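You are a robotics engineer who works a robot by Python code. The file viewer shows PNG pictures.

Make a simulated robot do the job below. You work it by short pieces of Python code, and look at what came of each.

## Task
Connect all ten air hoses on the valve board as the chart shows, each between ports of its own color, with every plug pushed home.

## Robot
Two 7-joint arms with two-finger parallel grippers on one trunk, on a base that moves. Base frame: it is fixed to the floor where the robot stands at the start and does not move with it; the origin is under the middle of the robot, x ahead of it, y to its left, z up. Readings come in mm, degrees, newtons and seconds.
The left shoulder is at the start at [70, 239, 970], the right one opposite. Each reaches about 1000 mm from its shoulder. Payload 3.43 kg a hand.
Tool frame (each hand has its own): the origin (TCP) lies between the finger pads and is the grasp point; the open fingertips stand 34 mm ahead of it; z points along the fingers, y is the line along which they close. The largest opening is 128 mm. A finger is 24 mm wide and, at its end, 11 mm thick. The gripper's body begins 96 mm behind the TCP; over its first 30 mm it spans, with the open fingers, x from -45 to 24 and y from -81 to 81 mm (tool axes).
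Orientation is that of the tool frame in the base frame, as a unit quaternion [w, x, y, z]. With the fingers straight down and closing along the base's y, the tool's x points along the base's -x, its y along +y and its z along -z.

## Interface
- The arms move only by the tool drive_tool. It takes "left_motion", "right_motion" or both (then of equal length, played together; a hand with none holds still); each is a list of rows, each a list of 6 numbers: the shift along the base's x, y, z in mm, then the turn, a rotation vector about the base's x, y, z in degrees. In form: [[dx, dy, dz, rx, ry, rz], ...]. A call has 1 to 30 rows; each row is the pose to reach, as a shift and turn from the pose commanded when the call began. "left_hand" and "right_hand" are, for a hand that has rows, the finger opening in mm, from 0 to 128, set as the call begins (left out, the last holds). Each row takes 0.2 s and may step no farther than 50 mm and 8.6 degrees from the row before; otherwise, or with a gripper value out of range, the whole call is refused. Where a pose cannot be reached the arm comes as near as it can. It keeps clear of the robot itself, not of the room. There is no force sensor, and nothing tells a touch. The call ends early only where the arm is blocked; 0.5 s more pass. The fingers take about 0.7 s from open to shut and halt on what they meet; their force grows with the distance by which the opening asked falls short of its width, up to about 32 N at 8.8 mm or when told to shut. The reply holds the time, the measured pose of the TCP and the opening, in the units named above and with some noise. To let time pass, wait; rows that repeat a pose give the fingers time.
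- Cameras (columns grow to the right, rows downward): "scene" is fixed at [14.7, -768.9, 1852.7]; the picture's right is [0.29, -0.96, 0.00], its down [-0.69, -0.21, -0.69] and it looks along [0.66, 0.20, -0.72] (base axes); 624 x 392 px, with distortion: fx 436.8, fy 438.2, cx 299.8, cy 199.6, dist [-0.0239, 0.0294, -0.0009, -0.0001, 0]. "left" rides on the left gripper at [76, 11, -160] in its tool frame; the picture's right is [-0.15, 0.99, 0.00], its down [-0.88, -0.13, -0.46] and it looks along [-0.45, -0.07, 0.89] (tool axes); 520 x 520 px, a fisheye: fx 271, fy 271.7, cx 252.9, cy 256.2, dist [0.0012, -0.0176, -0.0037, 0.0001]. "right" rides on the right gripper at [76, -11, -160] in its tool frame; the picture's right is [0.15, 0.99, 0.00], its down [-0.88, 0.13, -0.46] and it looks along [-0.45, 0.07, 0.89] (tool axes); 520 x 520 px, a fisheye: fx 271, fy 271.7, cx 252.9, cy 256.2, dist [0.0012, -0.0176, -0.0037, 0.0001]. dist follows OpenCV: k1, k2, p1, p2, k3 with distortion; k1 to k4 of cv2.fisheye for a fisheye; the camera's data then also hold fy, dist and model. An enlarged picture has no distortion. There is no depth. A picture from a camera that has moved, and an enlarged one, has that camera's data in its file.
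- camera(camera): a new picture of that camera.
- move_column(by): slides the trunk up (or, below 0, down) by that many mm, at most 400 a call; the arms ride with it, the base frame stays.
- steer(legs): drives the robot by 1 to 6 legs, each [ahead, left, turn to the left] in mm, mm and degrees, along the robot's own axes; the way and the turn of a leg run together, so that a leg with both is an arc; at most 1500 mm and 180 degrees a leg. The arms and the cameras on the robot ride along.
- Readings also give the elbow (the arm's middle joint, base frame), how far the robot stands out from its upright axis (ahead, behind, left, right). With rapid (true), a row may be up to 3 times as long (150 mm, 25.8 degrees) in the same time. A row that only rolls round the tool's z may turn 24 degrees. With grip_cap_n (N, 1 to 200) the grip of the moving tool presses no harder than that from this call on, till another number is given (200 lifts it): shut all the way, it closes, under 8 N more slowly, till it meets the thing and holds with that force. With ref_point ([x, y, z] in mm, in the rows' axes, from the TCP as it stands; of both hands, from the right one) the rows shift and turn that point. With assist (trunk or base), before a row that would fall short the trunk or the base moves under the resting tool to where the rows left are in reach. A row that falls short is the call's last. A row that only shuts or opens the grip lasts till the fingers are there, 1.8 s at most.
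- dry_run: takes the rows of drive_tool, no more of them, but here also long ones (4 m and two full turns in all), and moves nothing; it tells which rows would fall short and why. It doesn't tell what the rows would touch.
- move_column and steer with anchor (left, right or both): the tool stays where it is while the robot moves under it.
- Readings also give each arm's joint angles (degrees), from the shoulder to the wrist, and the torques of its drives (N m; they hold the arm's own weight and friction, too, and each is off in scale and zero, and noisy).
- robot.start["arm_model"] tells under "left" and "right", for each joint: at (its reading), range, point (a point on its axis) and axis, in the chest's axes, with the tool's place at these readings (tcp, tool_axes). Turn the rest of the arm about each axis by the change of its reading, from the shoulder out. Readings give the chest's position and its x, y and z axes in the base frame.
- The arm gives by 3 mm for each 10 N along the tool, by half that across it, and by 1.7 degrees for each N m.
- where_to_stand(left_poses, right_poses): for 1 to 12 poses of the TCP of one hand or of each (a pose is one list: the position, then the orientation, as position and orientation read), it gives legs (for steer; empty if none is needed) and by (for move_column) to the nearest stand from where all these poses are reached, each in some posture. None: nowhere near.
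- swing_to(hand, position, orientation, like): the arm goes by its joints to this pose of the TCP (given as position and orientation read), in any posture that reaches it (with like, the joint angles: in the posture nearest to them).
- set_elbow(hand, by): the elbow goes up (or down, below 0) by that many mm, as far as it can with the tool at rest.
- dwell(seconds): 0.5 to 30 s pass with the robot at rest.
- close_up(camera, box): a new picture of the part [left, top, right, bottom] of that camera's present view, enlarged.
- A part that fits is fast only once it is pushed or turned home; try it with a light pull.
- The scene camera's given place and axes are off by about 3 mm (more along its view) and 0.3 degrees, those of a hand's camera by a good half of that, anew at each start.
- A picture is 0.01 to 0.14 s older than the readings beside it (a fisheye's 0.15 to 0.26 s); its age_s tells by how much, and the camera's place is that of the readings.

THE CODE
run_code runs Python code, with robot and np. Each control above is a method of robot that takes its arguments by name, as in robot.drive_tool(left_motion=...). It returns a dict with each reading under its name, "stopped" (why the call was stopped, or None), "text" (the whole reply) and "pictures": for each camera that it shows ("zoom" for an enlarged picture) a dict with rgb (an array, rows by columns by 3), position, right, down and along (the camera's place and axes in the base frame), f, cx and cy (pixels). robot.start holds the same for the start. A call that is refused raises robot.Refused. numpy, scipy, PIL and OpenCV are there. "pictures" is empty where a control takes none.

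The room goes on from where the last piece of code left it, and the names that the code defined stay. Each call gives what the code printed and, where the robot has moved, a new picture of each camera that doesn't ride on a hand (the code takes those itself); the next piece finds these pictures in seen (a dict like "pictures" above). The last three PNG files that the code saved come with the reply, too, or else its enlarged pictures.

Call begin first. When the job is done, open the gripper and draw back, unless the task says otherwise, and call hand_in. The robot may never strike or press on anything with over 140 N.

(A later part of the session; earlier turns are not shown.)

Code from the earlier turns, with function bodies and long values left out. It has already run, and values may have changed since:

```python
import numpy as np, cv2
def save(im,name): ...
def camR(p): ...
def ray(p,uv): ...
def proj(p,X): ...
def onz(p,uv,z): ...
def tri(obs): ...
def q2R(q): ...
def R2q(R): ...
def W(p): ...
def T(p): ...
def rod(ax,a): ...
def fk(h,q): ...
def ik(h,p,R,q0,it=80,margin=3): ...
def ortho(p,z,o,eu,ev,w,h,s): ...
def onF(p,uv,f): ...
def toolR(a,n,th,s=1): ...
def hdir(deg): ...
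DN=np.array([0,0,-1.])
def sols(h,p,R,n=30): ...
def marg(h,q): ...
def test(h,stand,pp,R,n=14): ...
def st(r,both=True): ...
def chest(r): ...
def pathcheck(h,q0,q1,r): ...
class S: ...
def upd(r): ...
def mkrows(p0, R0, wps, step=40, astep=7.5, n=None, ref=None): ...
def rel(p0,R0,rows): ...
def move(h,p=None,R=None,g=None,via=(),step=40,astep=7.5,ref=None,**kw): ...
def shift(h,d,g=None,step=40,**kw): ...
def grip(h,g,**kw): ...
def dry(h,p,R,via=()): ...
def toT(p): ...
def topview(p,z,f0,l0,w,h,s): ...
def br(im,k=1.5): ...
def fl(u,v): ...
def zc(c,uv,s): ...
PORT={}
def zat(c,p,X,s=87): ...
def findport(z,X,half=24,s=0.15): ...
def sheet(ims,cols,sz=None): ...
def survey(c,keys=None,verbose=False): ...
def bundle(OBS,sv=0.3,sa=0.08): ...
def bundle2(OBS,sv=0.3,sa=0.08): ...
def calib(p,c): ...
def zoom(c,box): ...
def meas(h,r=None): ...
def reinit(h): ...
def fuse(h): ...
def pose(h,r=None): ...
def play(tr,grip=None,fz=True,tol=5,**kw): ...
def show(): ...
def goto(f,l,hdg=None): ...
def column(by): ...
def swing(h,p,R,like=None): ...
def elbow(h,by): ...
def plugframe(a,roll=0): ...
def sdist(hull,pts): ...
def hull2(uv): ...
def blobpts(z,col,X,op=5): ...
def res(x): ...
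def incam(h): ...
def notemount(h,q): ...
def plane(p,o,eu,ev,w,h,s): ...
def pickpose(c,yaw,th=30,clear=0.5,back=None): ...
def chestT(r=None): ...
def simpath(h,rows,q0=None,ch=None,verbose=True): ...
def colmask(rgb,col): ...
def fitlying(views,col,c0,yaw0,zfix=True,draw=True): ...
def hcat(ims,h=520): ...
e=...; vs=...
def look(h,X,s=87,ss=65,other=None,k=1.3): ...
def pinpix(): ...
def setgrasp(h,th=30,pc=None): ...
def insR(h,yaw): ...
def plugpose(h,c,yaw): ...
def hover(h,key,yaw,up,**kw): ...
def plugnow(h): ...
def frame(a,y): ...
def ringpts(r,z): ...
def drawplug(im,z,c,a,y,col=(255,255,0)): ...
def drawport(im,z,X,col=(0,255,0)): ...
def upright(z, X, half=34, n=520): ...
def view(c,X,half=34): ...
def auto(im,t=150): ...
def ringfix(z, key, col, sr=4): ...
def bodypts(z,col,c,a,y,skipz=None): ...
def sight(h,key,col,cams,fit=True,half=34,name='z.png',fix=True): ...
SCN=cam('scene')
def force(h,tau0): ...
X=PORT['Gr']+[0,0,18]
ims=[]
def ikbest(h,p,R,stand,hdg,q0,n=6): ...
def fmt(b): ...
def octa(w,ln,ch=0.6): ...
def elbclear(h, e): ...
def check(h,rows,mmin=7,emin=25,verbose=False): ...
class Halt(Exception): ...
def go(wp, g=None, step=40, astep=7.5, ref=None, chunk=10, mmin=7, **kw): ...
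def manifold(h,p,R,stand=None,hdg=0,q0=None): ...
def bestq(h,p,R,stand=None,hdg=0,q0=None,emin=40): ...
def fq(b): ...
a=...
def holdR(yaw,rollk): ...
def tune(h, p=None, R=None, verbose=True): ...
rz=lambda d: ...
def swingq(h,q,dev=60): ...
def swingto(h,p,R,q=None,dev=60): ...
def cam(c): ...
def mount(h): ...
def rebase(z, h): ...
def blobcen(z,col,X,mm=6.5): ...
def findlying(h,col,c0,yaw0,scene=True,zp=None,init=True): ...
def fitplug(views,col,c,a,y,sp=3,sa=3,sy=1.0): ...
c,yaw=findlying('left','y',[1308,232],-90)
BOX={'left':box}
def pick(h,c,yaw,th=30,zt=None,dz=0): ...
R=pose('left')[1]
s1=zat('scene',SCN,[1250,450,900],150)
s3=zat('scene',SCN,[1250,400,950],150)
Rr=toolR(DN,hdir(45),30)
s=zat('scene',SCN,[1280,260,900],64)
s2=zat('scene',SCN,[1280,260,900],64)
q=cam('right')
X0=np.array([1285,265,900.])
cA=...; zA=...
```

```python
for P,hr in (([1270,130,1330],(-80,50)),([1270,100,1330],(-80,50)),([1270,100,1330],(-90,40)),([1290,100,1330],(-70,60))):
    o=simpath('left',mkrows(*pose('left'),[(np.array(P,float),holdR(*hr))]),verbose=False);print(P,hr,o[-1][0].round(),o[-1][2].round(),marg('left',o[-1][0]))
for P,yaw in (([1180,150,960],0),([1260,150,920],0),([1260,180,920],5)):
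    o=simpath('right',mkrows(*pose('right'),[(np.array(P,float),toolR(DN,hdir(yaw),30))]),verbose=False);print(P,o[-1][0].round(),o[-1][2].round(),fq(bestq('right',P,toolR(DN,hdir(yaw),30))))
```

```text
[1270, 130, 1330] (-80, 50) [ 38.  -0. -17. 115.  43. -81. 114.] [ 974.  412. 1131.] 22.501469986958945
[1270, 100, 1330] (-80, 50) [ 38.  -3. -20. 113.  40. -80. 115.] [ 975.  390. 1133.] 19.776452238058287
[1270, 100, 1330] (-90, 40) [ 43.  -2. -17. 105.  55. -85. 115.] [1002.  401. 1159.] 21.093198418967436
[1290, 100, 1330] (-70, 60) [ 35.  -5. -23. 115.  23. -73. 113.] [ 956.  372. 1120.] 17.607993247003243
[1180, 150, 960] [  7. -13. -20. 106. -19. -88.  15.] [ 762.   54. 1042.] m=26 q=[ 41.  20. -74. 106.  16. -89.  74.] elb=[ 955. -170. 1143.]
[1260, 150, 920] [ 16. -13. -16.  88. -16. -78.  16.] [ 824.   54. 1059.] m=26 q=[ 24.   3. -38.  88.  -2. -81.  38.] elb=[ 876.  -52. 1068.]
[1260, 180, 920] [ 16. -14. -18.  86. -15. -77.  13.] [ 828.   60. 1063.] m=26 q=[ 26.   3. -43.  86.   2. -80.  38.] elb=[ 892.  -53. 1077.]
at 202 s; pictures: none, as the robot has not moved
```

```python
go({'right':[([1190,140,960],toolR(DN,hdir(0),30))]})
tune('right')
go({'left':[([1270,100,1330],holdR(-80,50))]},step=12)
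upd(robot.dwell(seconds=3));show()
def findhang(h,col,X0,cams=None,half=34):
    X0=np.array(X0,float);q=cam(h);zA=zat(h,q,X0,120);zS=zat('scene',SCN,X0,64)
    X,e=tri([(zA,blobcen(zA,col,X0)),(zS,blobcen(zS,col,X0))]);print('tri',X,e)
    vs=[view(h,X,half),view('scene',X,half)]
    c,a,y=X,DN.copy(),pose(h)[1][:,1]
    for it in range(3): (c,a,y),pts=fitplug(vs,col,c,a,y,sp=5,sa=8,sy=8)
    ims=[]
    for v in vs:
        im=auto(v['rgb']);drawplug(im,v,c,a,y,(0,255,255));ims.append(im)
    save(hcat(ims+[br(q['rgb'][::-1,::-1],1.3)]),'z.png');print(c,np.degrees(a));return c,a
c,a=findhang('right','y',[1285,150,895])
```

```text
tune right m=25 q=[ 35.  19. -65. 106.  12. -90.  65.] elb=[ 928. -163. 1118.] -> [ 36.  19. -67. 106.  13. -91.  67.] [ 930. -165. 1120.]
left [1269.8  100.9 1329.5] z [0.53, -0.79, -0.32] gap 12.1 q [ 38.  -3. -19. 114.  40. -80. 115.] elb [ 973.  389. 1130.]
right [1190.2  138.9  961.8] z [0.5, -0.0, -0.87] gap 50.4 q [ 36.  19. -67. 106.  13. -90.  67.] elb [ 935. -167. 1123.]
t 211.4 chest [ 616.   187.2 1449.2] hd -45.8
tri [1278.   154.4  885.8] [0.91, 0.91]
[1276.7  151.1  890.9] [  2.1   3.3 -57.2]
at 212 s; pictures: scene, z.png
```

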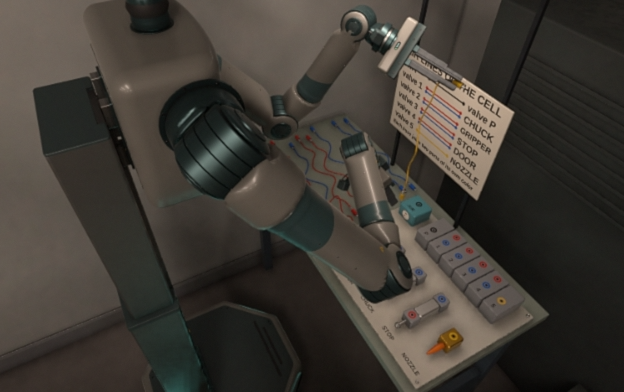

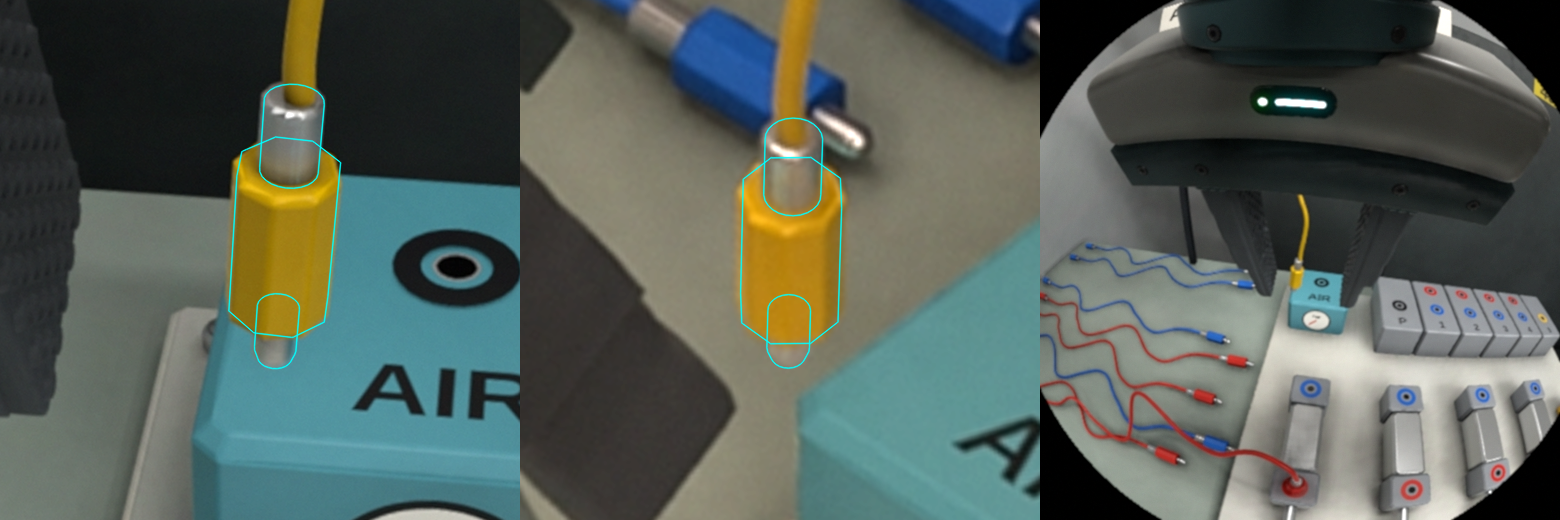

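```python
PCH=np.array([-1.7,0,30.3])
Rg=toolR(a,hdir(0),30);pg=c-Rg@PCH
go({'right':[(pg-Rg[:,2]*45,Rg)]},g={'right':36});go({'right':[(pg,Rg)]},step=12);upd(robot.dwell(seconds=1));show()
vs=[view('right',c,34),view('scene',c,34)]
c2,a2,y2=c,a,Rg[:,1]
for it in range(2): (c2,a2,y2),pts=fitplug(vs,'y',c2,a2,y2,sp=2,sa=3,sy=3)
ims=[]
for v in vs:
    im=auto(v['rgb']);drawplug(im,v,c2,a2,y2,(0,255,255));ims.append(im)
save(hcat(ims),'z.png');p,R=pose('right');print(R.T@(c2-p),np.degrees(R.T@a2))
```

```text
left [1269.8  100.9 1329.5] z [0.53, -0.79, -0.32] gap 12.1 q [ 38.  -3. -19. 114.  40. -80. 115.] elb [ 975.  388. 1135.]
right [1259.4  148.8  915.1] z [0.53, 0.05, -0.85] gap 36.2 q [ 37.  16. -65.  90.  13. -75.  64.] elb [ 944. -148. 1126.]
t 215.8 chest [ 617.2  187.9 1448.9] hd -45.8
[-3.4 -4.5 33.5] [31.9 -0.6 47.6]
at 216 s; pictures: scene, z.png
```

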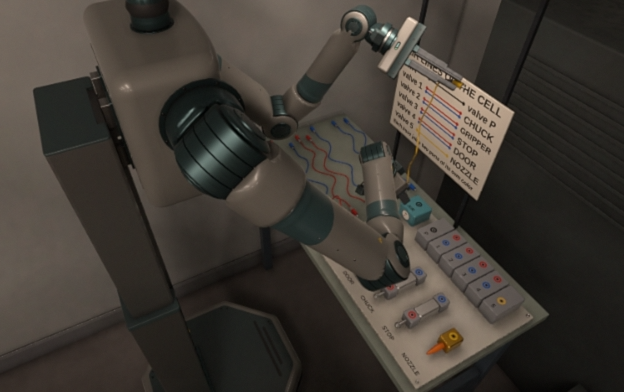

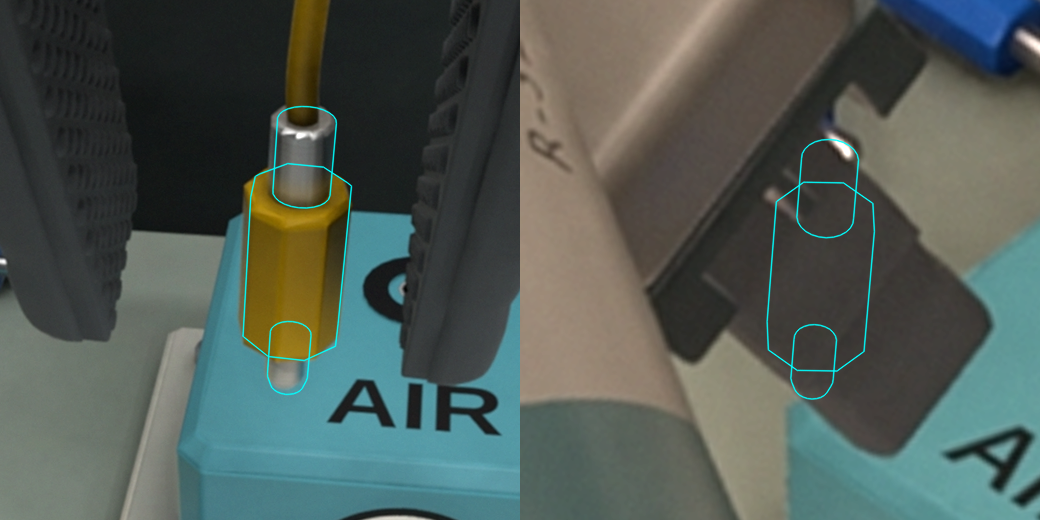

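```python
p,R=pose('right');go({'right':[(p+R@[-0.8,-4,1.0],R)]},step=4)
print(grip('right',0))
BOX['right']=[210,190,300,280]
zr=zoom('right',BOX['right'])
setgrasp('right',30,PCH)
go({'left':[([1260,200,1230],holdR(-80,50))]},step=20)
c,a,y=plugnow('right');v=view('right',c,30);im=auto(v['rgb']);v=rebase(zat('right',cam('right'),c),'right');v=upright(v,c,30);im=auto(v['rgb']);drawplug(im,v,c,a,y,(0,255,255))
save(hcat([auto(zr['rgb']),im]),'z.png');show()
```

```text
12.6
left [1258.   199.1 1231.6] z [0.53, -0.79, -0.32] gap 12.1 q [ 26.   7. -12. 116.  51. -73. 103.] elb [ 897.  471. 1082.]
right [1260.3  144.6  914.7] z [0.53, 0.05, -0.85] gap 12.6 q [ 37.  16. -65.  90.  13. -75.  64.] elb [ 943. -152. 1128.]
t 220.3 chest [ 616.2  188.5 1450.7] hd -45.8
at 220 s; pictures: scene, z.png
```

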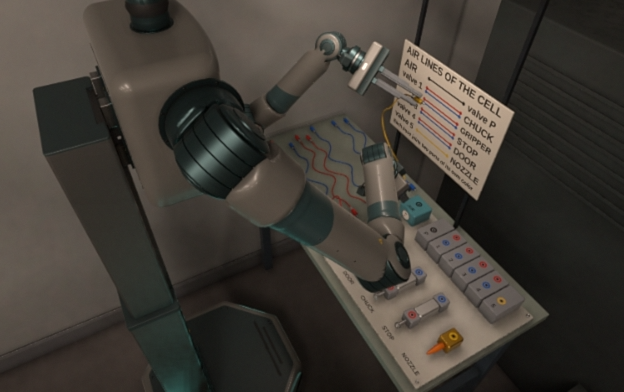

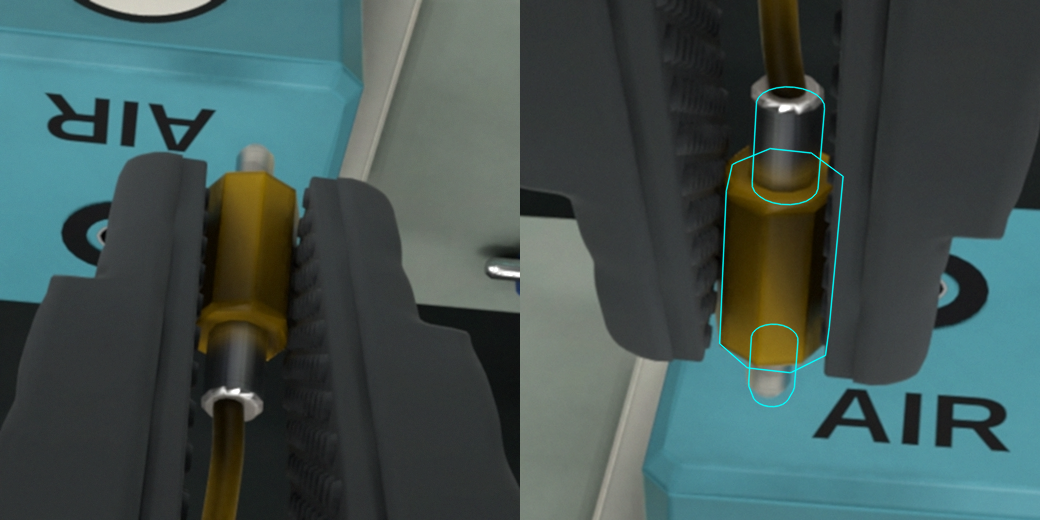

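```python
pr,Rr=plugpose('right',[1290,-110,985],0);pl,Rl=plugpose('left',[1170,150,1040],-70)
o=simpath('left',mkrows(*pose('left'),[(pl,Rl)],ref=S.pc['left'],step=80,astep=20))
o=simpath('right',mkrows(*pose('right'),[(pr,Rr)],step=80,astep=20))
```

```text
True [ 27.  13. -18. 111.  60. -71.  83.] [ 905.  515. 1090.]
True [ 29.  18. -23. 108.  67. -71.  65.] [ 916.  544. 1106.]
True [ 32.  20. -29. 106.  70. -73.  47.] [ 930.  560. 1122.]
True [ 35.  22. -35. 106.  69. -76.  32.] [ 944.  569. 1137.]
True [ 38.  23. -41. 106.  66. -78.  19.] [ 957.  572. 1149.]
True [ 41.  23. -49. 108.  60. -80.   8.] [ 968.  571. 1159.]
True [ 43.  23. -57. 111.  52. -81.  -2.] [ 977.  567. 1166.]
True [ 38.  24. -63.  95.  18. -75.  61.] [ 939. -199. 1143.]
True [ 39.  31. -61.  99.  23. -75.  58.] [ 930. -250. 1165.]
True [ 40.  38. -59. 102.  29. -74.  54.] [ 918. -295. 1191.]
True [ 41.  45. -57. 103.  35. -72.  50.] [ 903. -335. 1220.]
at 220 s; pictures: none, as the robot has not moved
```

```python
go({'right':[(pose('right')[0]+[0,-20,40],pose('right')[1])]})
go({'left':[(pl,Rl)],'right':[(pr,Rr)]},ref=dict(S.pc),step=30);show()
ql=cam('left');qr=cam('right');s=zat('scene',SCN,[1230,20,1000],150)
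save(hcat([br(ql['rgb'][::-1,::-1],1.3),br(qr['rgb'][::-1,::-1],1.3),br(s['rgb'])]),'z.png')
```

```text
left [1163.9  168.4 1063.5] z [0.17, -0.47, -0.87] gap 12.1 q [ 42.  23. -56. 111.  52. -82.  -2.] elb [ 971.  566. 1164.]
right [1275.1 -111.  1010.1] z [0.5, -0.0, -0.86] gap 12.6 q [ 41.  44. -56. 103.  34. -73.  50.] elb [ 900. -339. 1214.]
t 226.9 chest [ 617.2  187.7 1448.6] hd -45.8
at 227 s; pictures: scene, z.png
```

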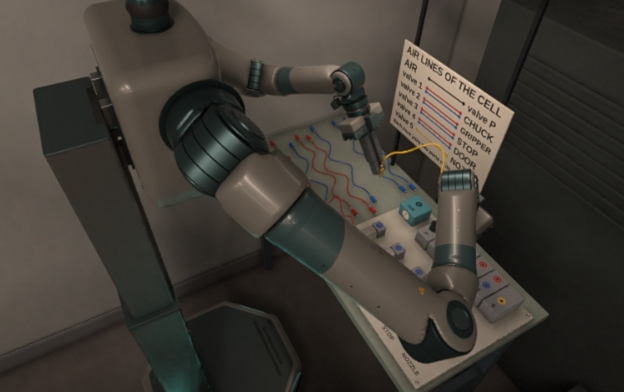

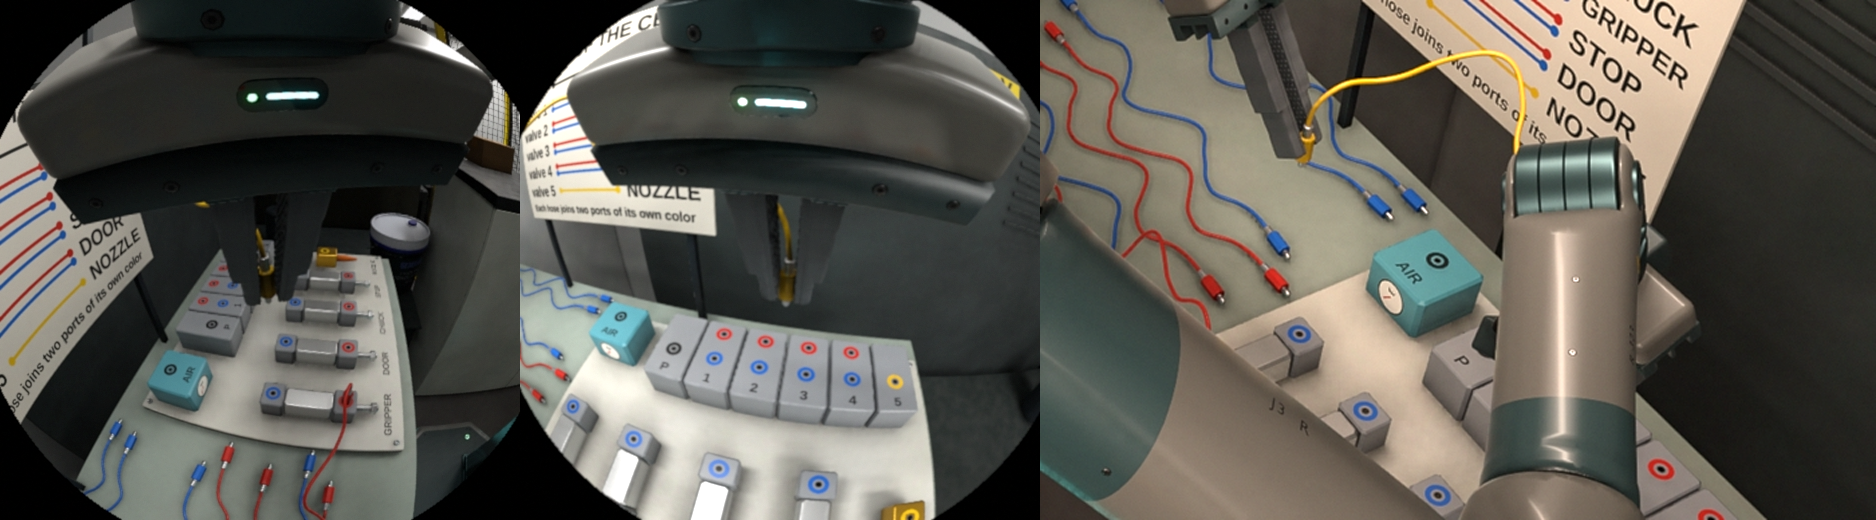

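```python
goto(615,50);show()
pr,Rr=plugpose('right',PORT['5']+[0,0,22+12],0);pl,Rl=plugpose('left',[1240,-20,975],-70)
go({'left':[(pl,Rl)],'right':[(pr,Rr)]},step=25);show()
tip,a2,c2=sight('right','5','y',['right','left','scene'],fit=False)
```

```text
left [1171.5   22.8 1063.4] z [0.17, -0.47, -0.87] gap 12.1 q [ 42.  23. -56. 111.  52. -82.  -2.] elb [ 980.  424. 1164.]
right [1281.4 -256.5 1007.9] z [0.5, 0.0, -0.86] gap 12.6 q [ 41.  44. -56. 103.  34. -73.  50.] elb [ 907. -481. 1216.]
t 228.8 chest [ 625.2   41.6 1448.3] hd -45.9
!!  left off [-1.5  1.8  4.9] 0.3deg | ["left joints allow a turn about the tool's z of: [220.0, -180.0]", "right joints allow a turn about the tool's z of: [190.0, -280.0]"]
left [1231.4    1.4 1004.8] z [0.17, -0.47, -0.87] gap 12.1 q [ 43.  18. -57.  94.  52. -74. -12.] elb [ 990.  382. 1157.]
right [1291.3 -249.   904.4] z [0.5, -0.0, -0.86] gap 12.6 q [ 35.  39. -57.  90.  28. -61.  48.] elb [ 900. -444. 1169.]
t 230.6 chest [ 625.8   43.1 1448.4] hd -45.8
Traceback (most recent call last):
  File "code68", line 4, in <module>
    go({'left':[(pl,Rl)],'right':[(pr,Rr)]},step=25);show()
    ~~^^^^^^^^^^^^^^^^^^^^^^^^^^^^^^^^^^^^^^^^^^^^^^
Halt
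at 231 s; pictures: scene
```

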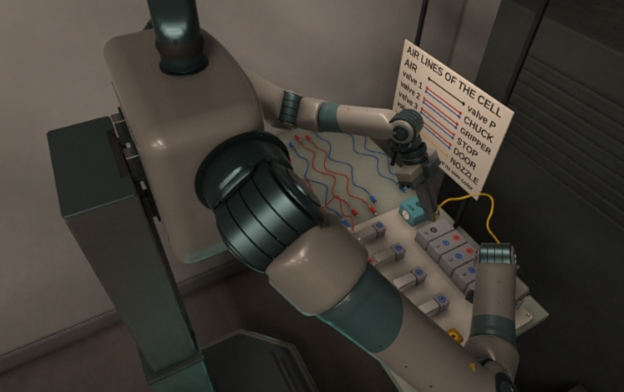

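```python
upd(robot.dwell(seconds=1));show();reinit('left');reinit('right')
tip,a2,c2=sight('right','5','y',['right','left','scene'],fit=False)
```

```text
left [1231.5    1.1 1004.4] z [0.17, -0.47, -0.87] gap 12.1 q [ 43.  18. -57.  94.  52. -74. -12.] elb [ 990.  382. 1157.]
right [1291.8 -249.   904.4] z [0.5, -0.0, -0.86] gap 12.6 q [ 35.  38. -57.  90.  28. -61.  47.] elb [ 900. -444. 1169.]
t 231.8 chest [ 625.9   43.3 1448.4] hd -45.8
['right ring 0.84 [ 0.2 -0.2  0.1]', 'left ring 0.00 [ 3.1  1.7 -1.1]', 'scene ring 0.00 [2.1 3.3 2.5]'] tip-port [-0.   1.2 14.8] axis deg [ 0.1 -0. ] vs cmd [0. 0. 0.]
at 232 s; pictures: scene, z.png
```

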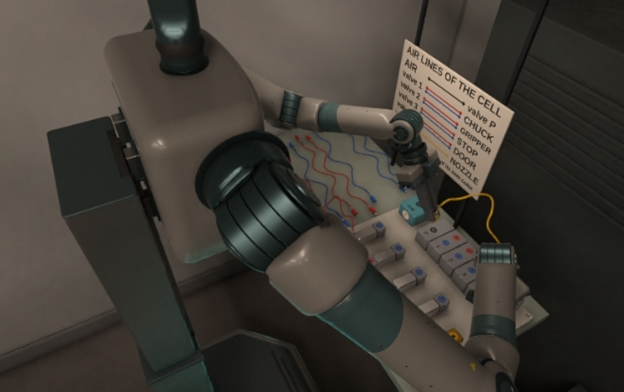

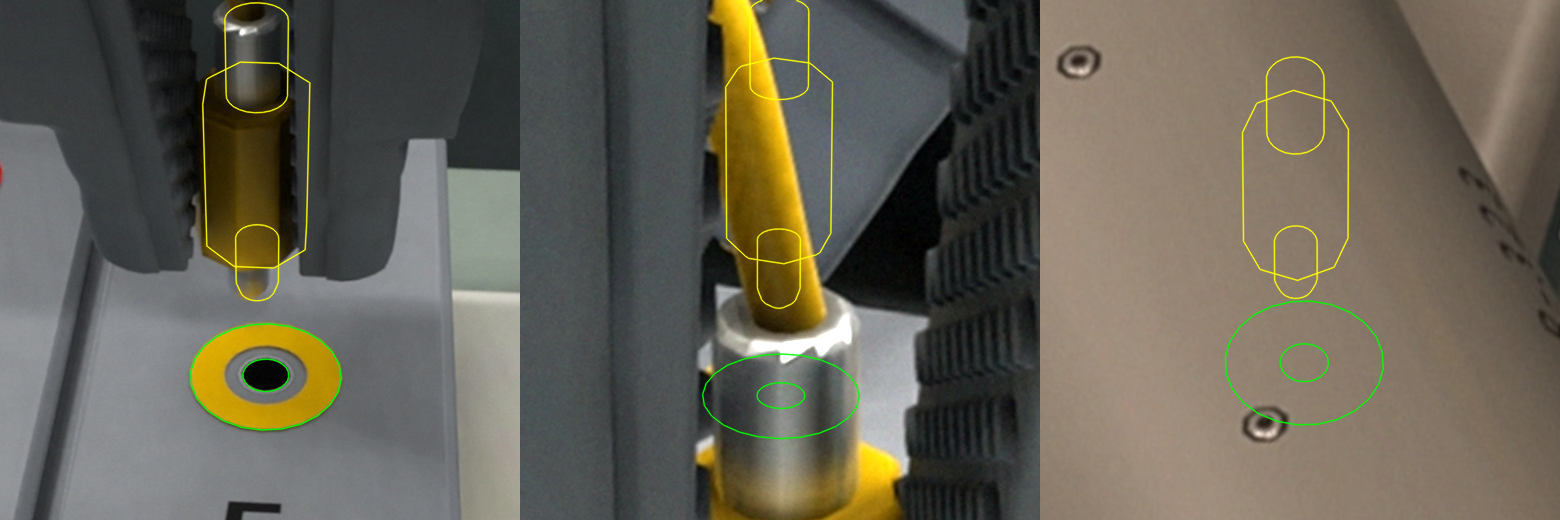

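```python
pl,Rl=plugpose('left',[1240,-50,965],-40)
go({'left':[(pl,Rl)]},step=25,ref=S.pc['left'])
go({'right':[(pose('right')[0]+[0,-2,-7],insR('right',0))]},step=4)
tip,a2,c2=sight('right','5','y',['right','left'],fit=True);show()
```

```text
['right ring 0.71 [-0.5 -0.1 -0.5]', 'left ring 0.77 [0.4 0.2 0.1]'] tip-port [ 0.5 -0.2  8. ] axis deg [-1.7  0.2] vs cmd [ 0.2 -0.3  0.5]
left [1226.   -36.6  987.6] z [0.38, -0.32, -0.87] gap 12.1 q [ 37.   9. -57.  96.  26. -80.  21.] elb [ 963.  321. 1117.]
right [1293.9 -249.3  896.9] z [0.5, -0.0, -0.86] gap 12.6 q [ 35.  38. -57.  88.  28. -60.  47.] elb [ 900. -441. 1170.]
t 234.1 chest [ 625.8   43.  1448.4] hd -45.8
at 234 s; pictures: scene, z.png
```

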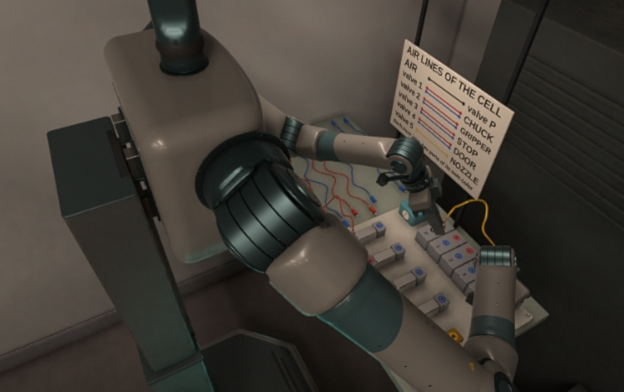

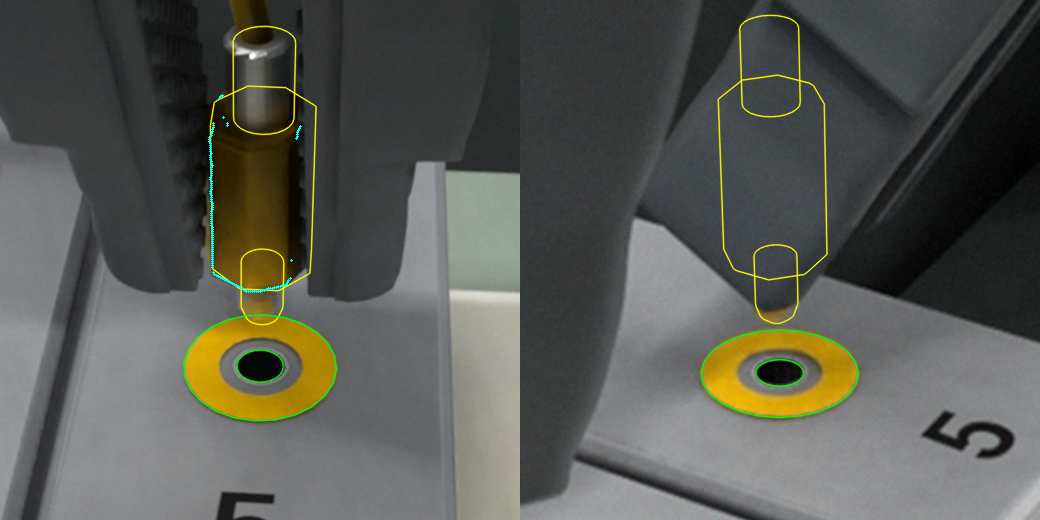

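```python
lib14=r'''
def snap(h,key,col,cams,half=24,fix=True):
    X=PORT[key];ims=[]
    for cn in cams:
        v=view(cn,X+[0,0,12],half)
        ims.append(auto(v['rgb']))
    return ims
def enter(h,key,col,tip,cams,depth=4):
    # tip: measured pin tip relative to the port
    p,R=pose(h)
    go({h:[(p+[-tip[0],-tip[1],-(tip[2]-3)],R)]},step=3,fz=False,tol=12)
    S.tau0=np.array(S.r[h+'_joint torques']);S.z3=pose(h)[0][2];m0=meas(h)[0]
    go({h:[(pose(h)[0]+[0,0,-3-depth],R)]},step=2.5,fz=False,tol=12)
    print('enter: meas-cmd',meas(h)[0]-pose(h)[0],'force',force(h,S.tau0))
    save(hcat(snap(h,key,col,cams)),'z.png')
def home(h,key,col,cams,over=4.5,pull=4.5):
    p,R=pose(h);zs=S.z3-3-9.0;cols=[]
    go({h:[(np.r_[p[:2],zs-over],R)]},step=2.5,fz=False,tol=14)
    m1=meas(h)[0];print('push: meas-cmd',m1-pose(h)[0],'force',force(h,S.tau0),'gap',S.r[h+'_finger_gap']);cols.append(np.vstack(snap(h,key,col,cams)))
    zs=0.5*(zs+m1[2])
    go({h:[(np.r_[p[:2],zs+pull],R)]},step=3,fz=False,tol=14)
    print('pull: meas-cmd',meas(h)[0]-pose(h)[0],'moved',meas(h)[0]-m1,'force',force(h,S.tau0));cols.append(np.vstack(snap(h,key,col,cams)))
    go({h:[(np.r_[p[:2],zs-0.5],R)]},step=3,fz=False,tol=14)
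    pm,Rm=meas(h);print('face in tool',Rm.T@(PORT[key]-pm),'expected',S.pc[h]+12*S.pa[h])
    im=np.hstack(cols) if len(cams)==1 else np.hstack([np.hstack(np.split(c,len(cams))) for c in cols])
    save(cv2.resize(im,None,fx=.75,fy=.75,interpolation=cv2.INTER_AREA) if len(cams)>1 else im,'z.png')
def release(h,back=70,up=20,g=24):
    grip(h,g);p,R=pose(h)
    go({h:[(p-R[:,2]*25,R)]},step=10,fz=False);go({h:[(p-R[:,2]*back+[0,0,up],R)]},step=25)
'''
open('lib14.py','w').write(lib14); exec(lib14)
enter('right','5','y',[0.3,0.1,7.5],['right','left'])
```

```text
enter: meas-cmd [-0.9 -1.1  0.2] force [ 1.6  0.9 -4.5]
at 236 s; pictures: scene, z.png
```

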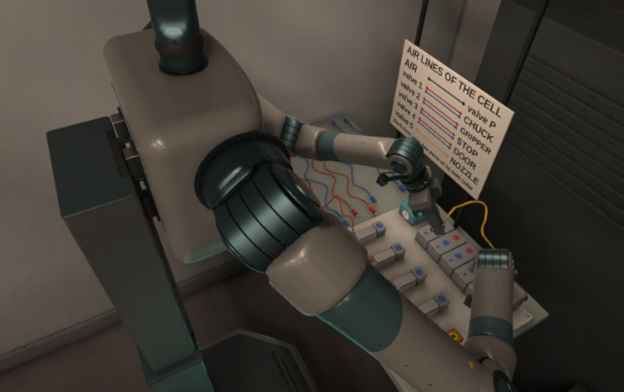

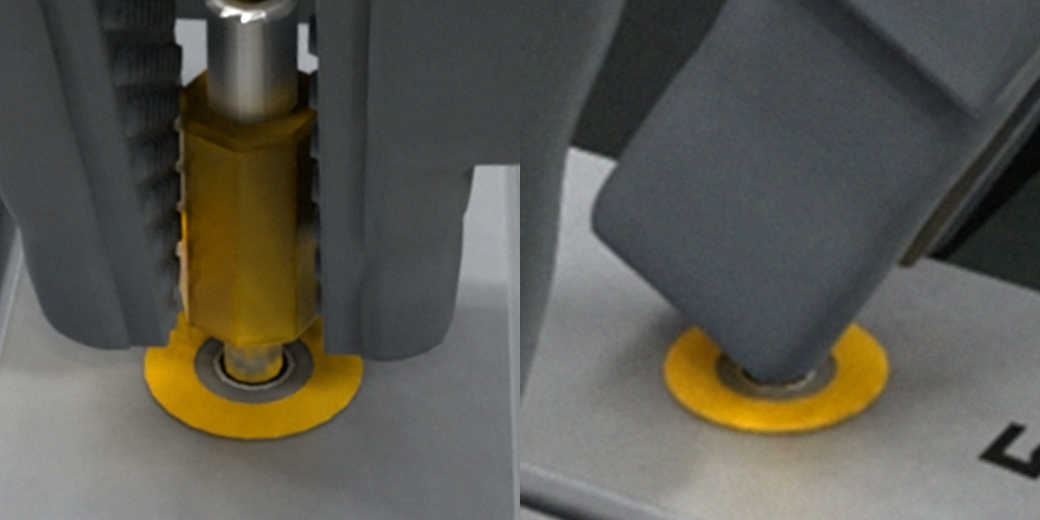

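```python
S.z3-=1.5
home('right','5','y',['right','left'])
```

```text
push: meas-cmd [-1.2  0.4  5.6] force [  2.3   2.2 -11.2] gap 12.6
pull: meas-cmd [-0.9  0.2 -3.9] moved [ 0.3 -0.1  0.1] force [-5.  -0.4  5.7]
face in tool [ 4.2 -0.2 41.5] expected [ 4.3  0.  40.7]
at 239 s; pictures: scene, z.png
```

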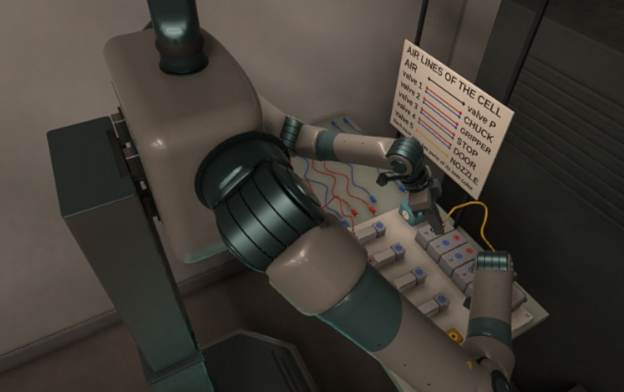

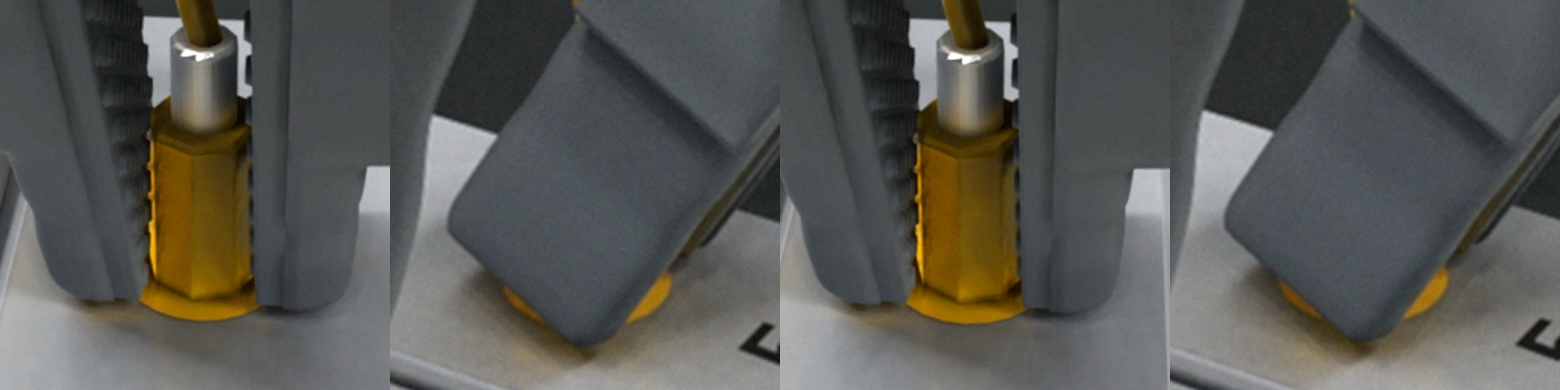

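```python
release('right',back=90,up=30);show()
for P,yaw,tl in (([1050,-400,930],45,40),([1080,-420,930],55,40),([1030,-330,930],20,40)):
    Rr=toolR(DN,hdir(yaw),tl);o=simpath('right',mkrows(*pose('right'),[(np.array(P,float),Rr)]),verbose=False);print(P,o[-1][0].round(),o[-1][2].round(),elbclear('right',o[-1][2]))
pl,Rl=plugpose('left',PORT['N']+[0,0,22+8],-70)
o=simpath('left',mkrows(*pose('left'),[(pl+[0,0,60],Rl),(pl,Rl)],step=60));print(fq(bestq('left',pl,Rl)))
s=zat('scene',SCN,[1230,-150,900],150);save(br(s['rgb']),'s.png')
```

```text
left [1225.5  -37.3  986.6] z [0.38, -0.32, -0.87] gap 12.1 q [ 37.   9. -57.  96.  26. -80.  21.] elb [ 963.  321. 1117.]
right [1247.5 -252.2  986.8] z [0.49, -0.0, -0.87] gap 24.5 q [ 36.  46. -56. 107.  31. -72.  52.] elb [ 886. -490. 1204.]
t 241.8 chest [ 623.7   42.4 1449. ] hd -45.8
[1050, -400, 930] [ 33.  80. -85. 104. 114.  -8. -60.] [ 743. -613. 1362.] 287.7624375166026
[1080, -420, 930] [ 23.  76. -66.  94. 125. -26. -80.] [ 747. -606. 1334.] 261.7485872274812
[1030, -330, 930] [  1.  73. -54. 122.  -0. -33.  64.] [ 704. -597. 1296.] 215.18197529512395
True [ 37.   5. -60.  93.  27. -77.  17.] [ 965.  291. 1116.]
True [ 37.   1. -64.  88.  28. -74.  13.] [ 966.  258. 1117.]
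True [ 38.  -4. -67.  83.  30. -71.   7.] [ 966.  222. 1122.]
True [ 39.  -9. -70.  76.  33. -68.   1.] [ 964.  182. 1131.]
True [ 36. -10. -71.  67.  32. -59.  -2.] [ 948.  174. 1120.]
m=15 q=[ 48.  -8. -91.  67.  43. -50.  13.] elb=[1006.  185. 1171.]
at 242 s; pictures: scene, s.png
```

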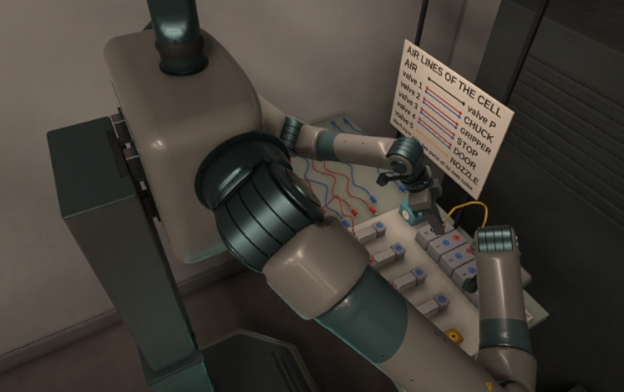

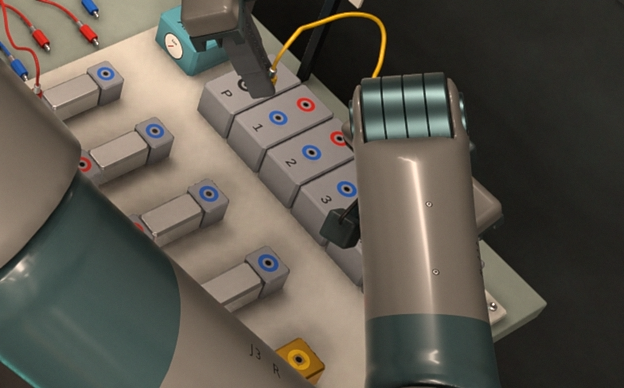

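```python
elbow('right',-70);show()
Rr=toolR(DN,hdir(40),40)
wp=[([1180,-380,980],toolR(DN,hdir(15),35)),([1090,-420,930],Rr)]
o=simpath('right',mkrows(*pose('right'),[(np.array(p,float),R) for p,R in wp],step=80,astep=20))
go({'right':wp},g={'right':128});show()
go({'left':[(pl+[0,0,60],Rl)]},ref=S.pc['left'],step=30);elbow('left',30)
go({'left':[(pl,Rl)]},step=15);show()
tip,a2,c2=sight('left','N','y',['left','right','scene'],fit=True)
```

```text
left [1225.5  -37.1  986.6] z [0.38, -0.32, -0.87] gap 12.1 q [ 36.   9. -57.  96.  26. -80.  21.] elb [ 963.  321. 1117.]
right [1247.2 -251.9  986.4] z [0.5, 0.0, -0.87] gap 24.5 q [ 24.  37. -36. 107.  27. -80.  38.] elb [ 854. -444. 1139.]
t 243.0 chest [ 623.6   42.8 1449.3] hd -45.8
True [ 17.  48. -32. 110.  34. -66.  30.] [ 798. -506. 1173.]
True [  9.  60. -29. 109.  45. -50.  20.] [ 748. -558. 1227.]
True [  3.  68. -33. 105.  59. -32.   0.] [ 720. -586. 1274.]
True [  4.  74. -44. 100.  94. -20. -42.] [ 715. -602. 1312.]
left [1225.6  -37.1  986.6] z [0.38, -0.32, -0.87] gap 12.1 q [ 36.   9. -57.  96.  26. -80.  21.] elb [ 961.  324. 1121.]
right [1089.4 -418.6  929.5] z [0.49, 0.41, -0.77] gap 128.0 q [  1.  74. -40. 100.  92. -21. -41.] elb [ 707. -602. 1309.]
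t 245.3 chest [ 624.3   41.6 1450.2] hd -45.8
!!  left off [ 3.3 -1.4 -3.6] 0.3deg | ["left joints allow a turn about the tool's z of: [240.0, -30.0]"]
left [1132.6 -244.3  939.9] z [0.17, -0.47, -0.87] gap 12.1 q [ 38.  -9. -68.  75.  32. -67.   0.] elb [ 960.  180. 1131.]
right [1089.6 -421.1  929. ] z [0.49, 0.42, -0.77] gap 128.0 q [  1.  74. -40. 100.  92. -21. -40.] elb [ 707. -602. 1309.]
t 247.8 chest [ 622.7   41.1 1450.1] hd -45.8
Traceback (most recent call last):
  File "code74", line 7, in <module>
    go({'left':[(pl+[0,0,60],Rl)]},ref=S.pc['left'],step=30);elbow('left',30)
    ~~^^^^^^^^^^^^^^^^^^^^^^^^^^^^^^^^^^^^^^^^^^^^^^^^^^^^^^
Halt
at 248 s; pictures: scene
```

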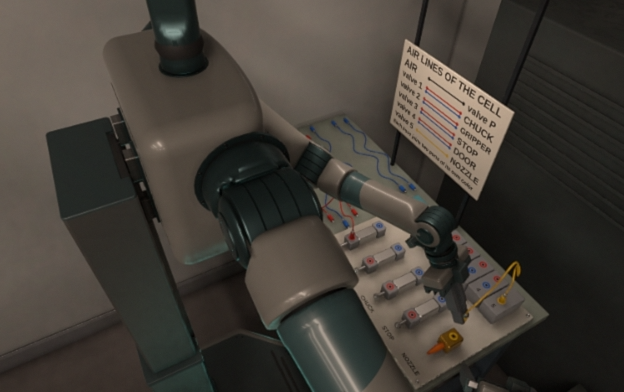

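```python
play.__defaults__=(None,True,8)
elbow('left',30)
go({'left':[(pl,Rl)]},step=15);show()
tip,a2,c2=sight('left','N','y',['left','right','scene'],fit=True)
```

```text
left [1127.  -243.1  885.1] z [0.17, -0.47, -0.87] gap 12.1 q [ 41.  -8. -79.  68.  36. -56.   5.] elb [ 972.  189. 1135.]
right [1089.6 -421.1  929. ] z [0.49, 0.42, -0.77] gap 128.0 q [  1.  74. -40. 100.  92. -21. -40.] elb [ 707. -602. 1309.]
t 251.1 chest [ 624.    41.  1447.1] hd -45.8
['left ring 0.12 [ 0.9 -1.6  2. ]', 'right ring 0.09 [ 1.3 -0.4  0.6]', 'scene ring 0.10 [0.8 1.4 0.8]'] tip-port [-3.2  2.2 10.9] axis deg [0.2 2.2] vs cmd [-2.1  1.5  2.1]
at 251 s; pictures: scene, z.png
```

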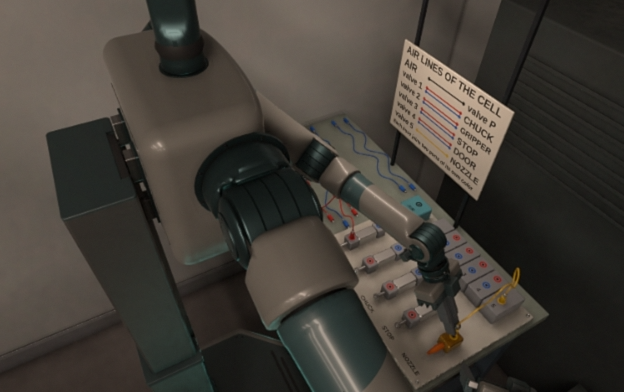

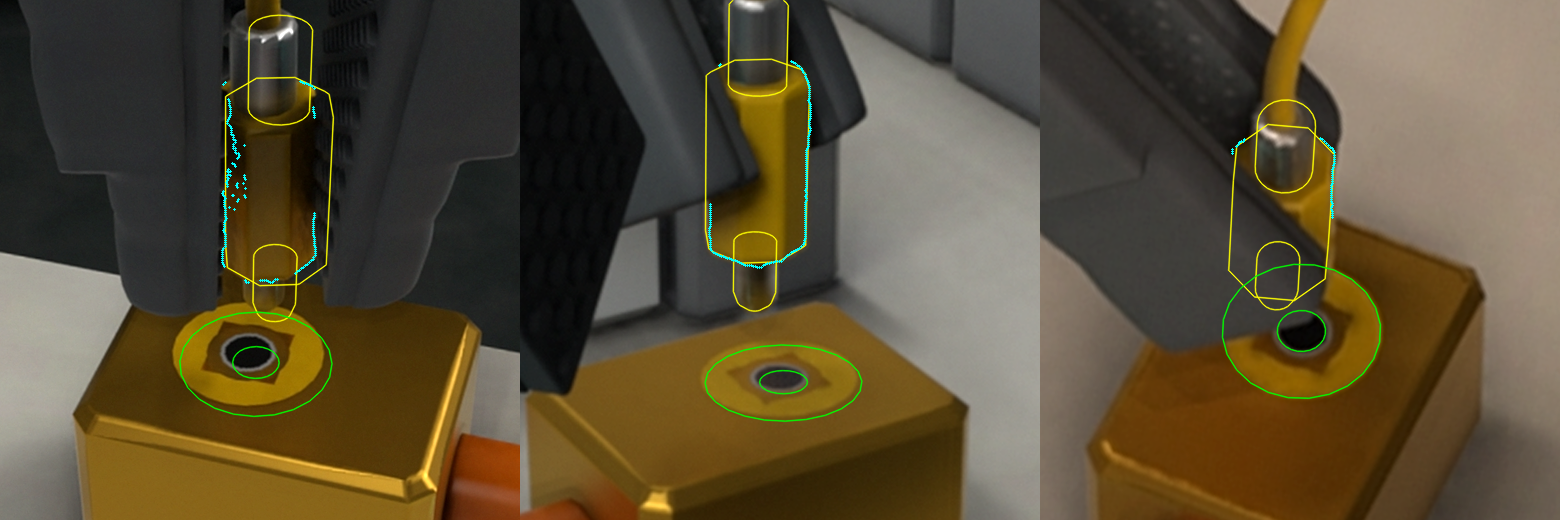

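```python
def manual(key,pts):
    # pts: per view (pin x, pin bottom y, hole x, hole y), in the pixel of each 520 px panel (x may run over the sheet)
    obs=[];X=PORT[key]
    for v,pt in zip(S.vs,pts):
        if pt is None: continue
        px,py,hx,hy=pt;px%=520;hx%=520;d=np.linalg.norm(X-v['position']);k=v['f']/d
        v2=dict(v);v2['position']=X-ray(v,[(hx,hy)])[0]*d;obs.append((v2,(px,py-2.7*k)))
    P,e=tri(obs);tip=P-[0,0,2.7]-X;print('tip',tip,e);return tip
tip=manual('N',[(263,309,248,352),(755,310,776,378)])
p,R=pose('left');go({'left':[(p+[-tip[0],-tip[1],-(tip[2]-5)],R)]},step=3,fz=False)
tip,a2,c2=sight('left','N','y',['left','right'],fit=False,fix=False,half=24)
save(hcat([auto(v['rgb']) for v in S.vs]),'z.png')
```

```text
tip [-2.5  1.4 10.5] [0.11, 0.11]
[] tip-port [ 1.3 -1.5  3.3] axis deg [ 0. -0.] vs cmd [0. 0. 0.]
at 252 s; pictures: scene, z.png
```

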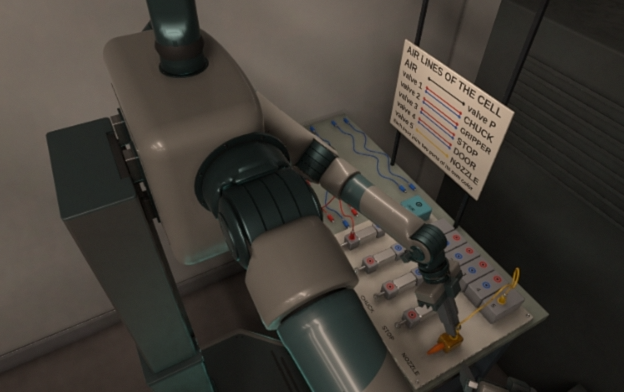

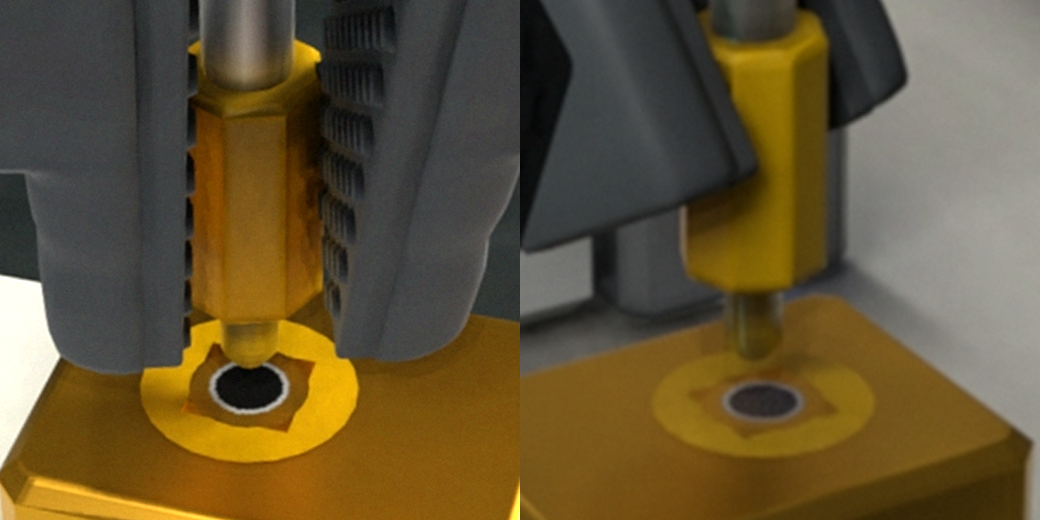

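```python
tip=manual('N',[(249,368,249,386),(752,361,763,402)])
enter('left','N','y',tip,['left','right'],depth=4.5)
```

```text
tip [-0.4  1.3  4.3] [0.02, 0.02]
enter: meas-cmd [-2.2  1.9  2.2] force [-1.8 -0.4 -3.1]
at 254 s; pictures: scene, z.png
```

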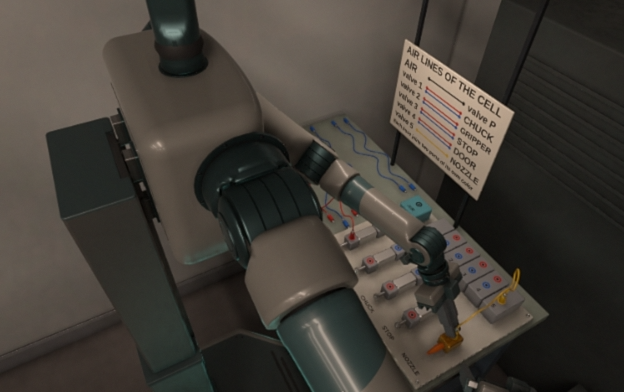

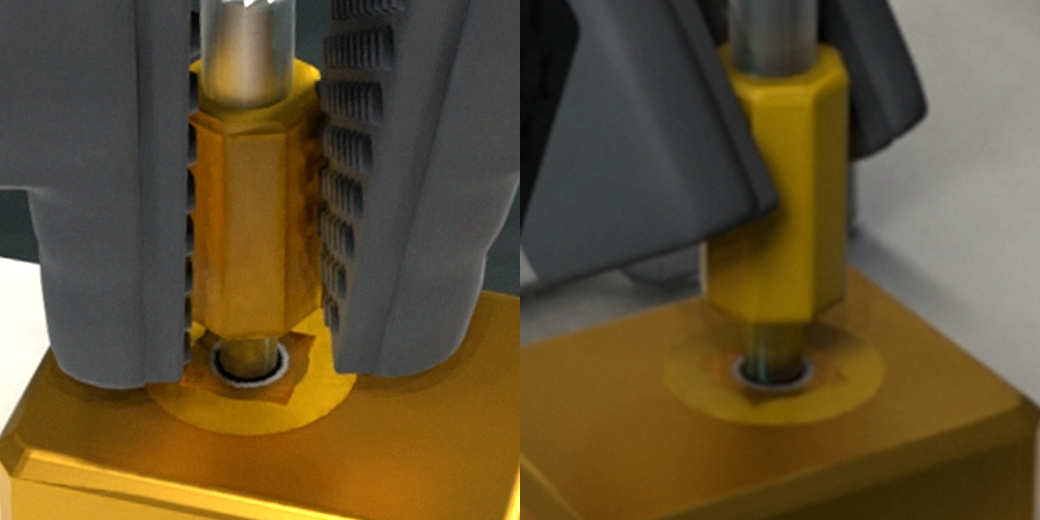

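```python
S.z3-=1.5
home('left','N','y',['left','right'])
```

```text
push: meas-cmd [-2.   2.1  6. ] force [ -1.   -5.4 -12.1] gap 12.1
pull: meas-cmd [-1.9  1.9 -3.6] moved [ 0.1 -0.2  0.1] force [-5.1  5.3  9.5]
face in tool [ 1.1  0.2 42.3] expected [ 0.4  0.  42.4]
at 257 s; pictures: scene, z.png
```

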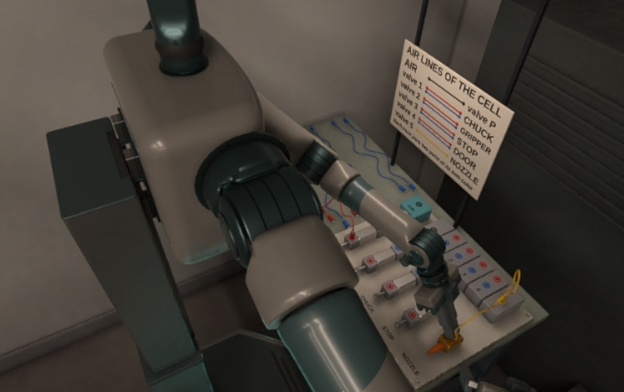

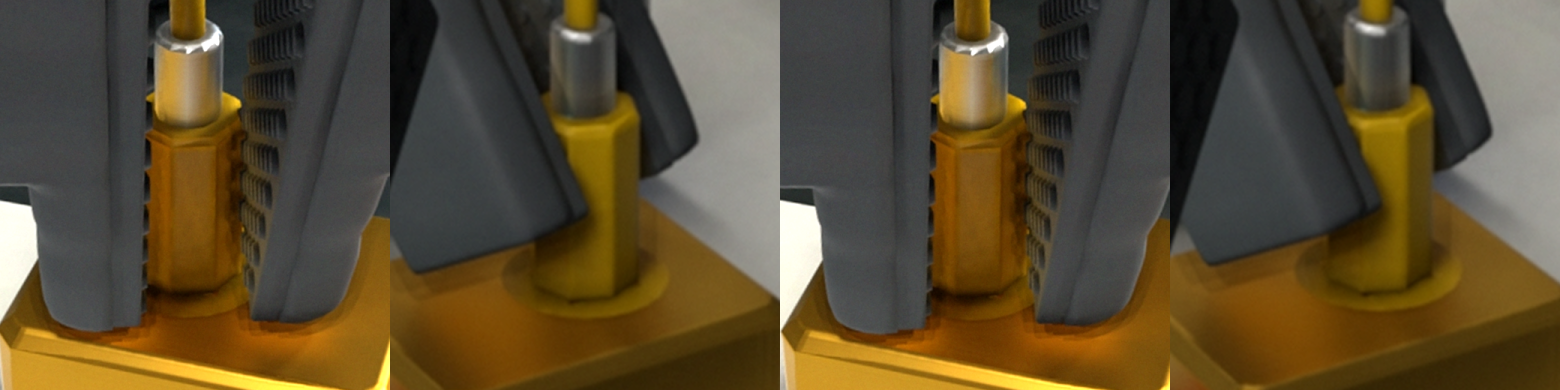

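```python
release('left',back=90,up=30)
go({'left':[([1130,20,1060],toolR(DN,hdir(-60),40))]});show()
ql=cam('left');qr=cam('right');s=zat('scene',SCN,[1230,-250,900],120)
save(hcat([br(ql['rgb'][::-1,::-1],1.3),br(qr['rgb'][::-1,::-1],1.3),br(s['rgb'])]),'z.png')
```

```text
left [1127.1   23.6 1062.7] z [0.32, -0.56, -0.77] gap 23.8 q [ 42.  31. -67. 123.  39. -68.  19.] elb [ 958.  475. 1174.]
right [1088.4 -419.5  930.3] z [0.49, 0.41, -0.77] gap 128.0 q [  1.  73. -40. 100.  93. -21. -41.] elb [ 709. -599. 1306.]
t 262.4 chest [ 623.5   42.9 1449.5] hd -45.8
at 262 s; pictures: scene, z.png
```

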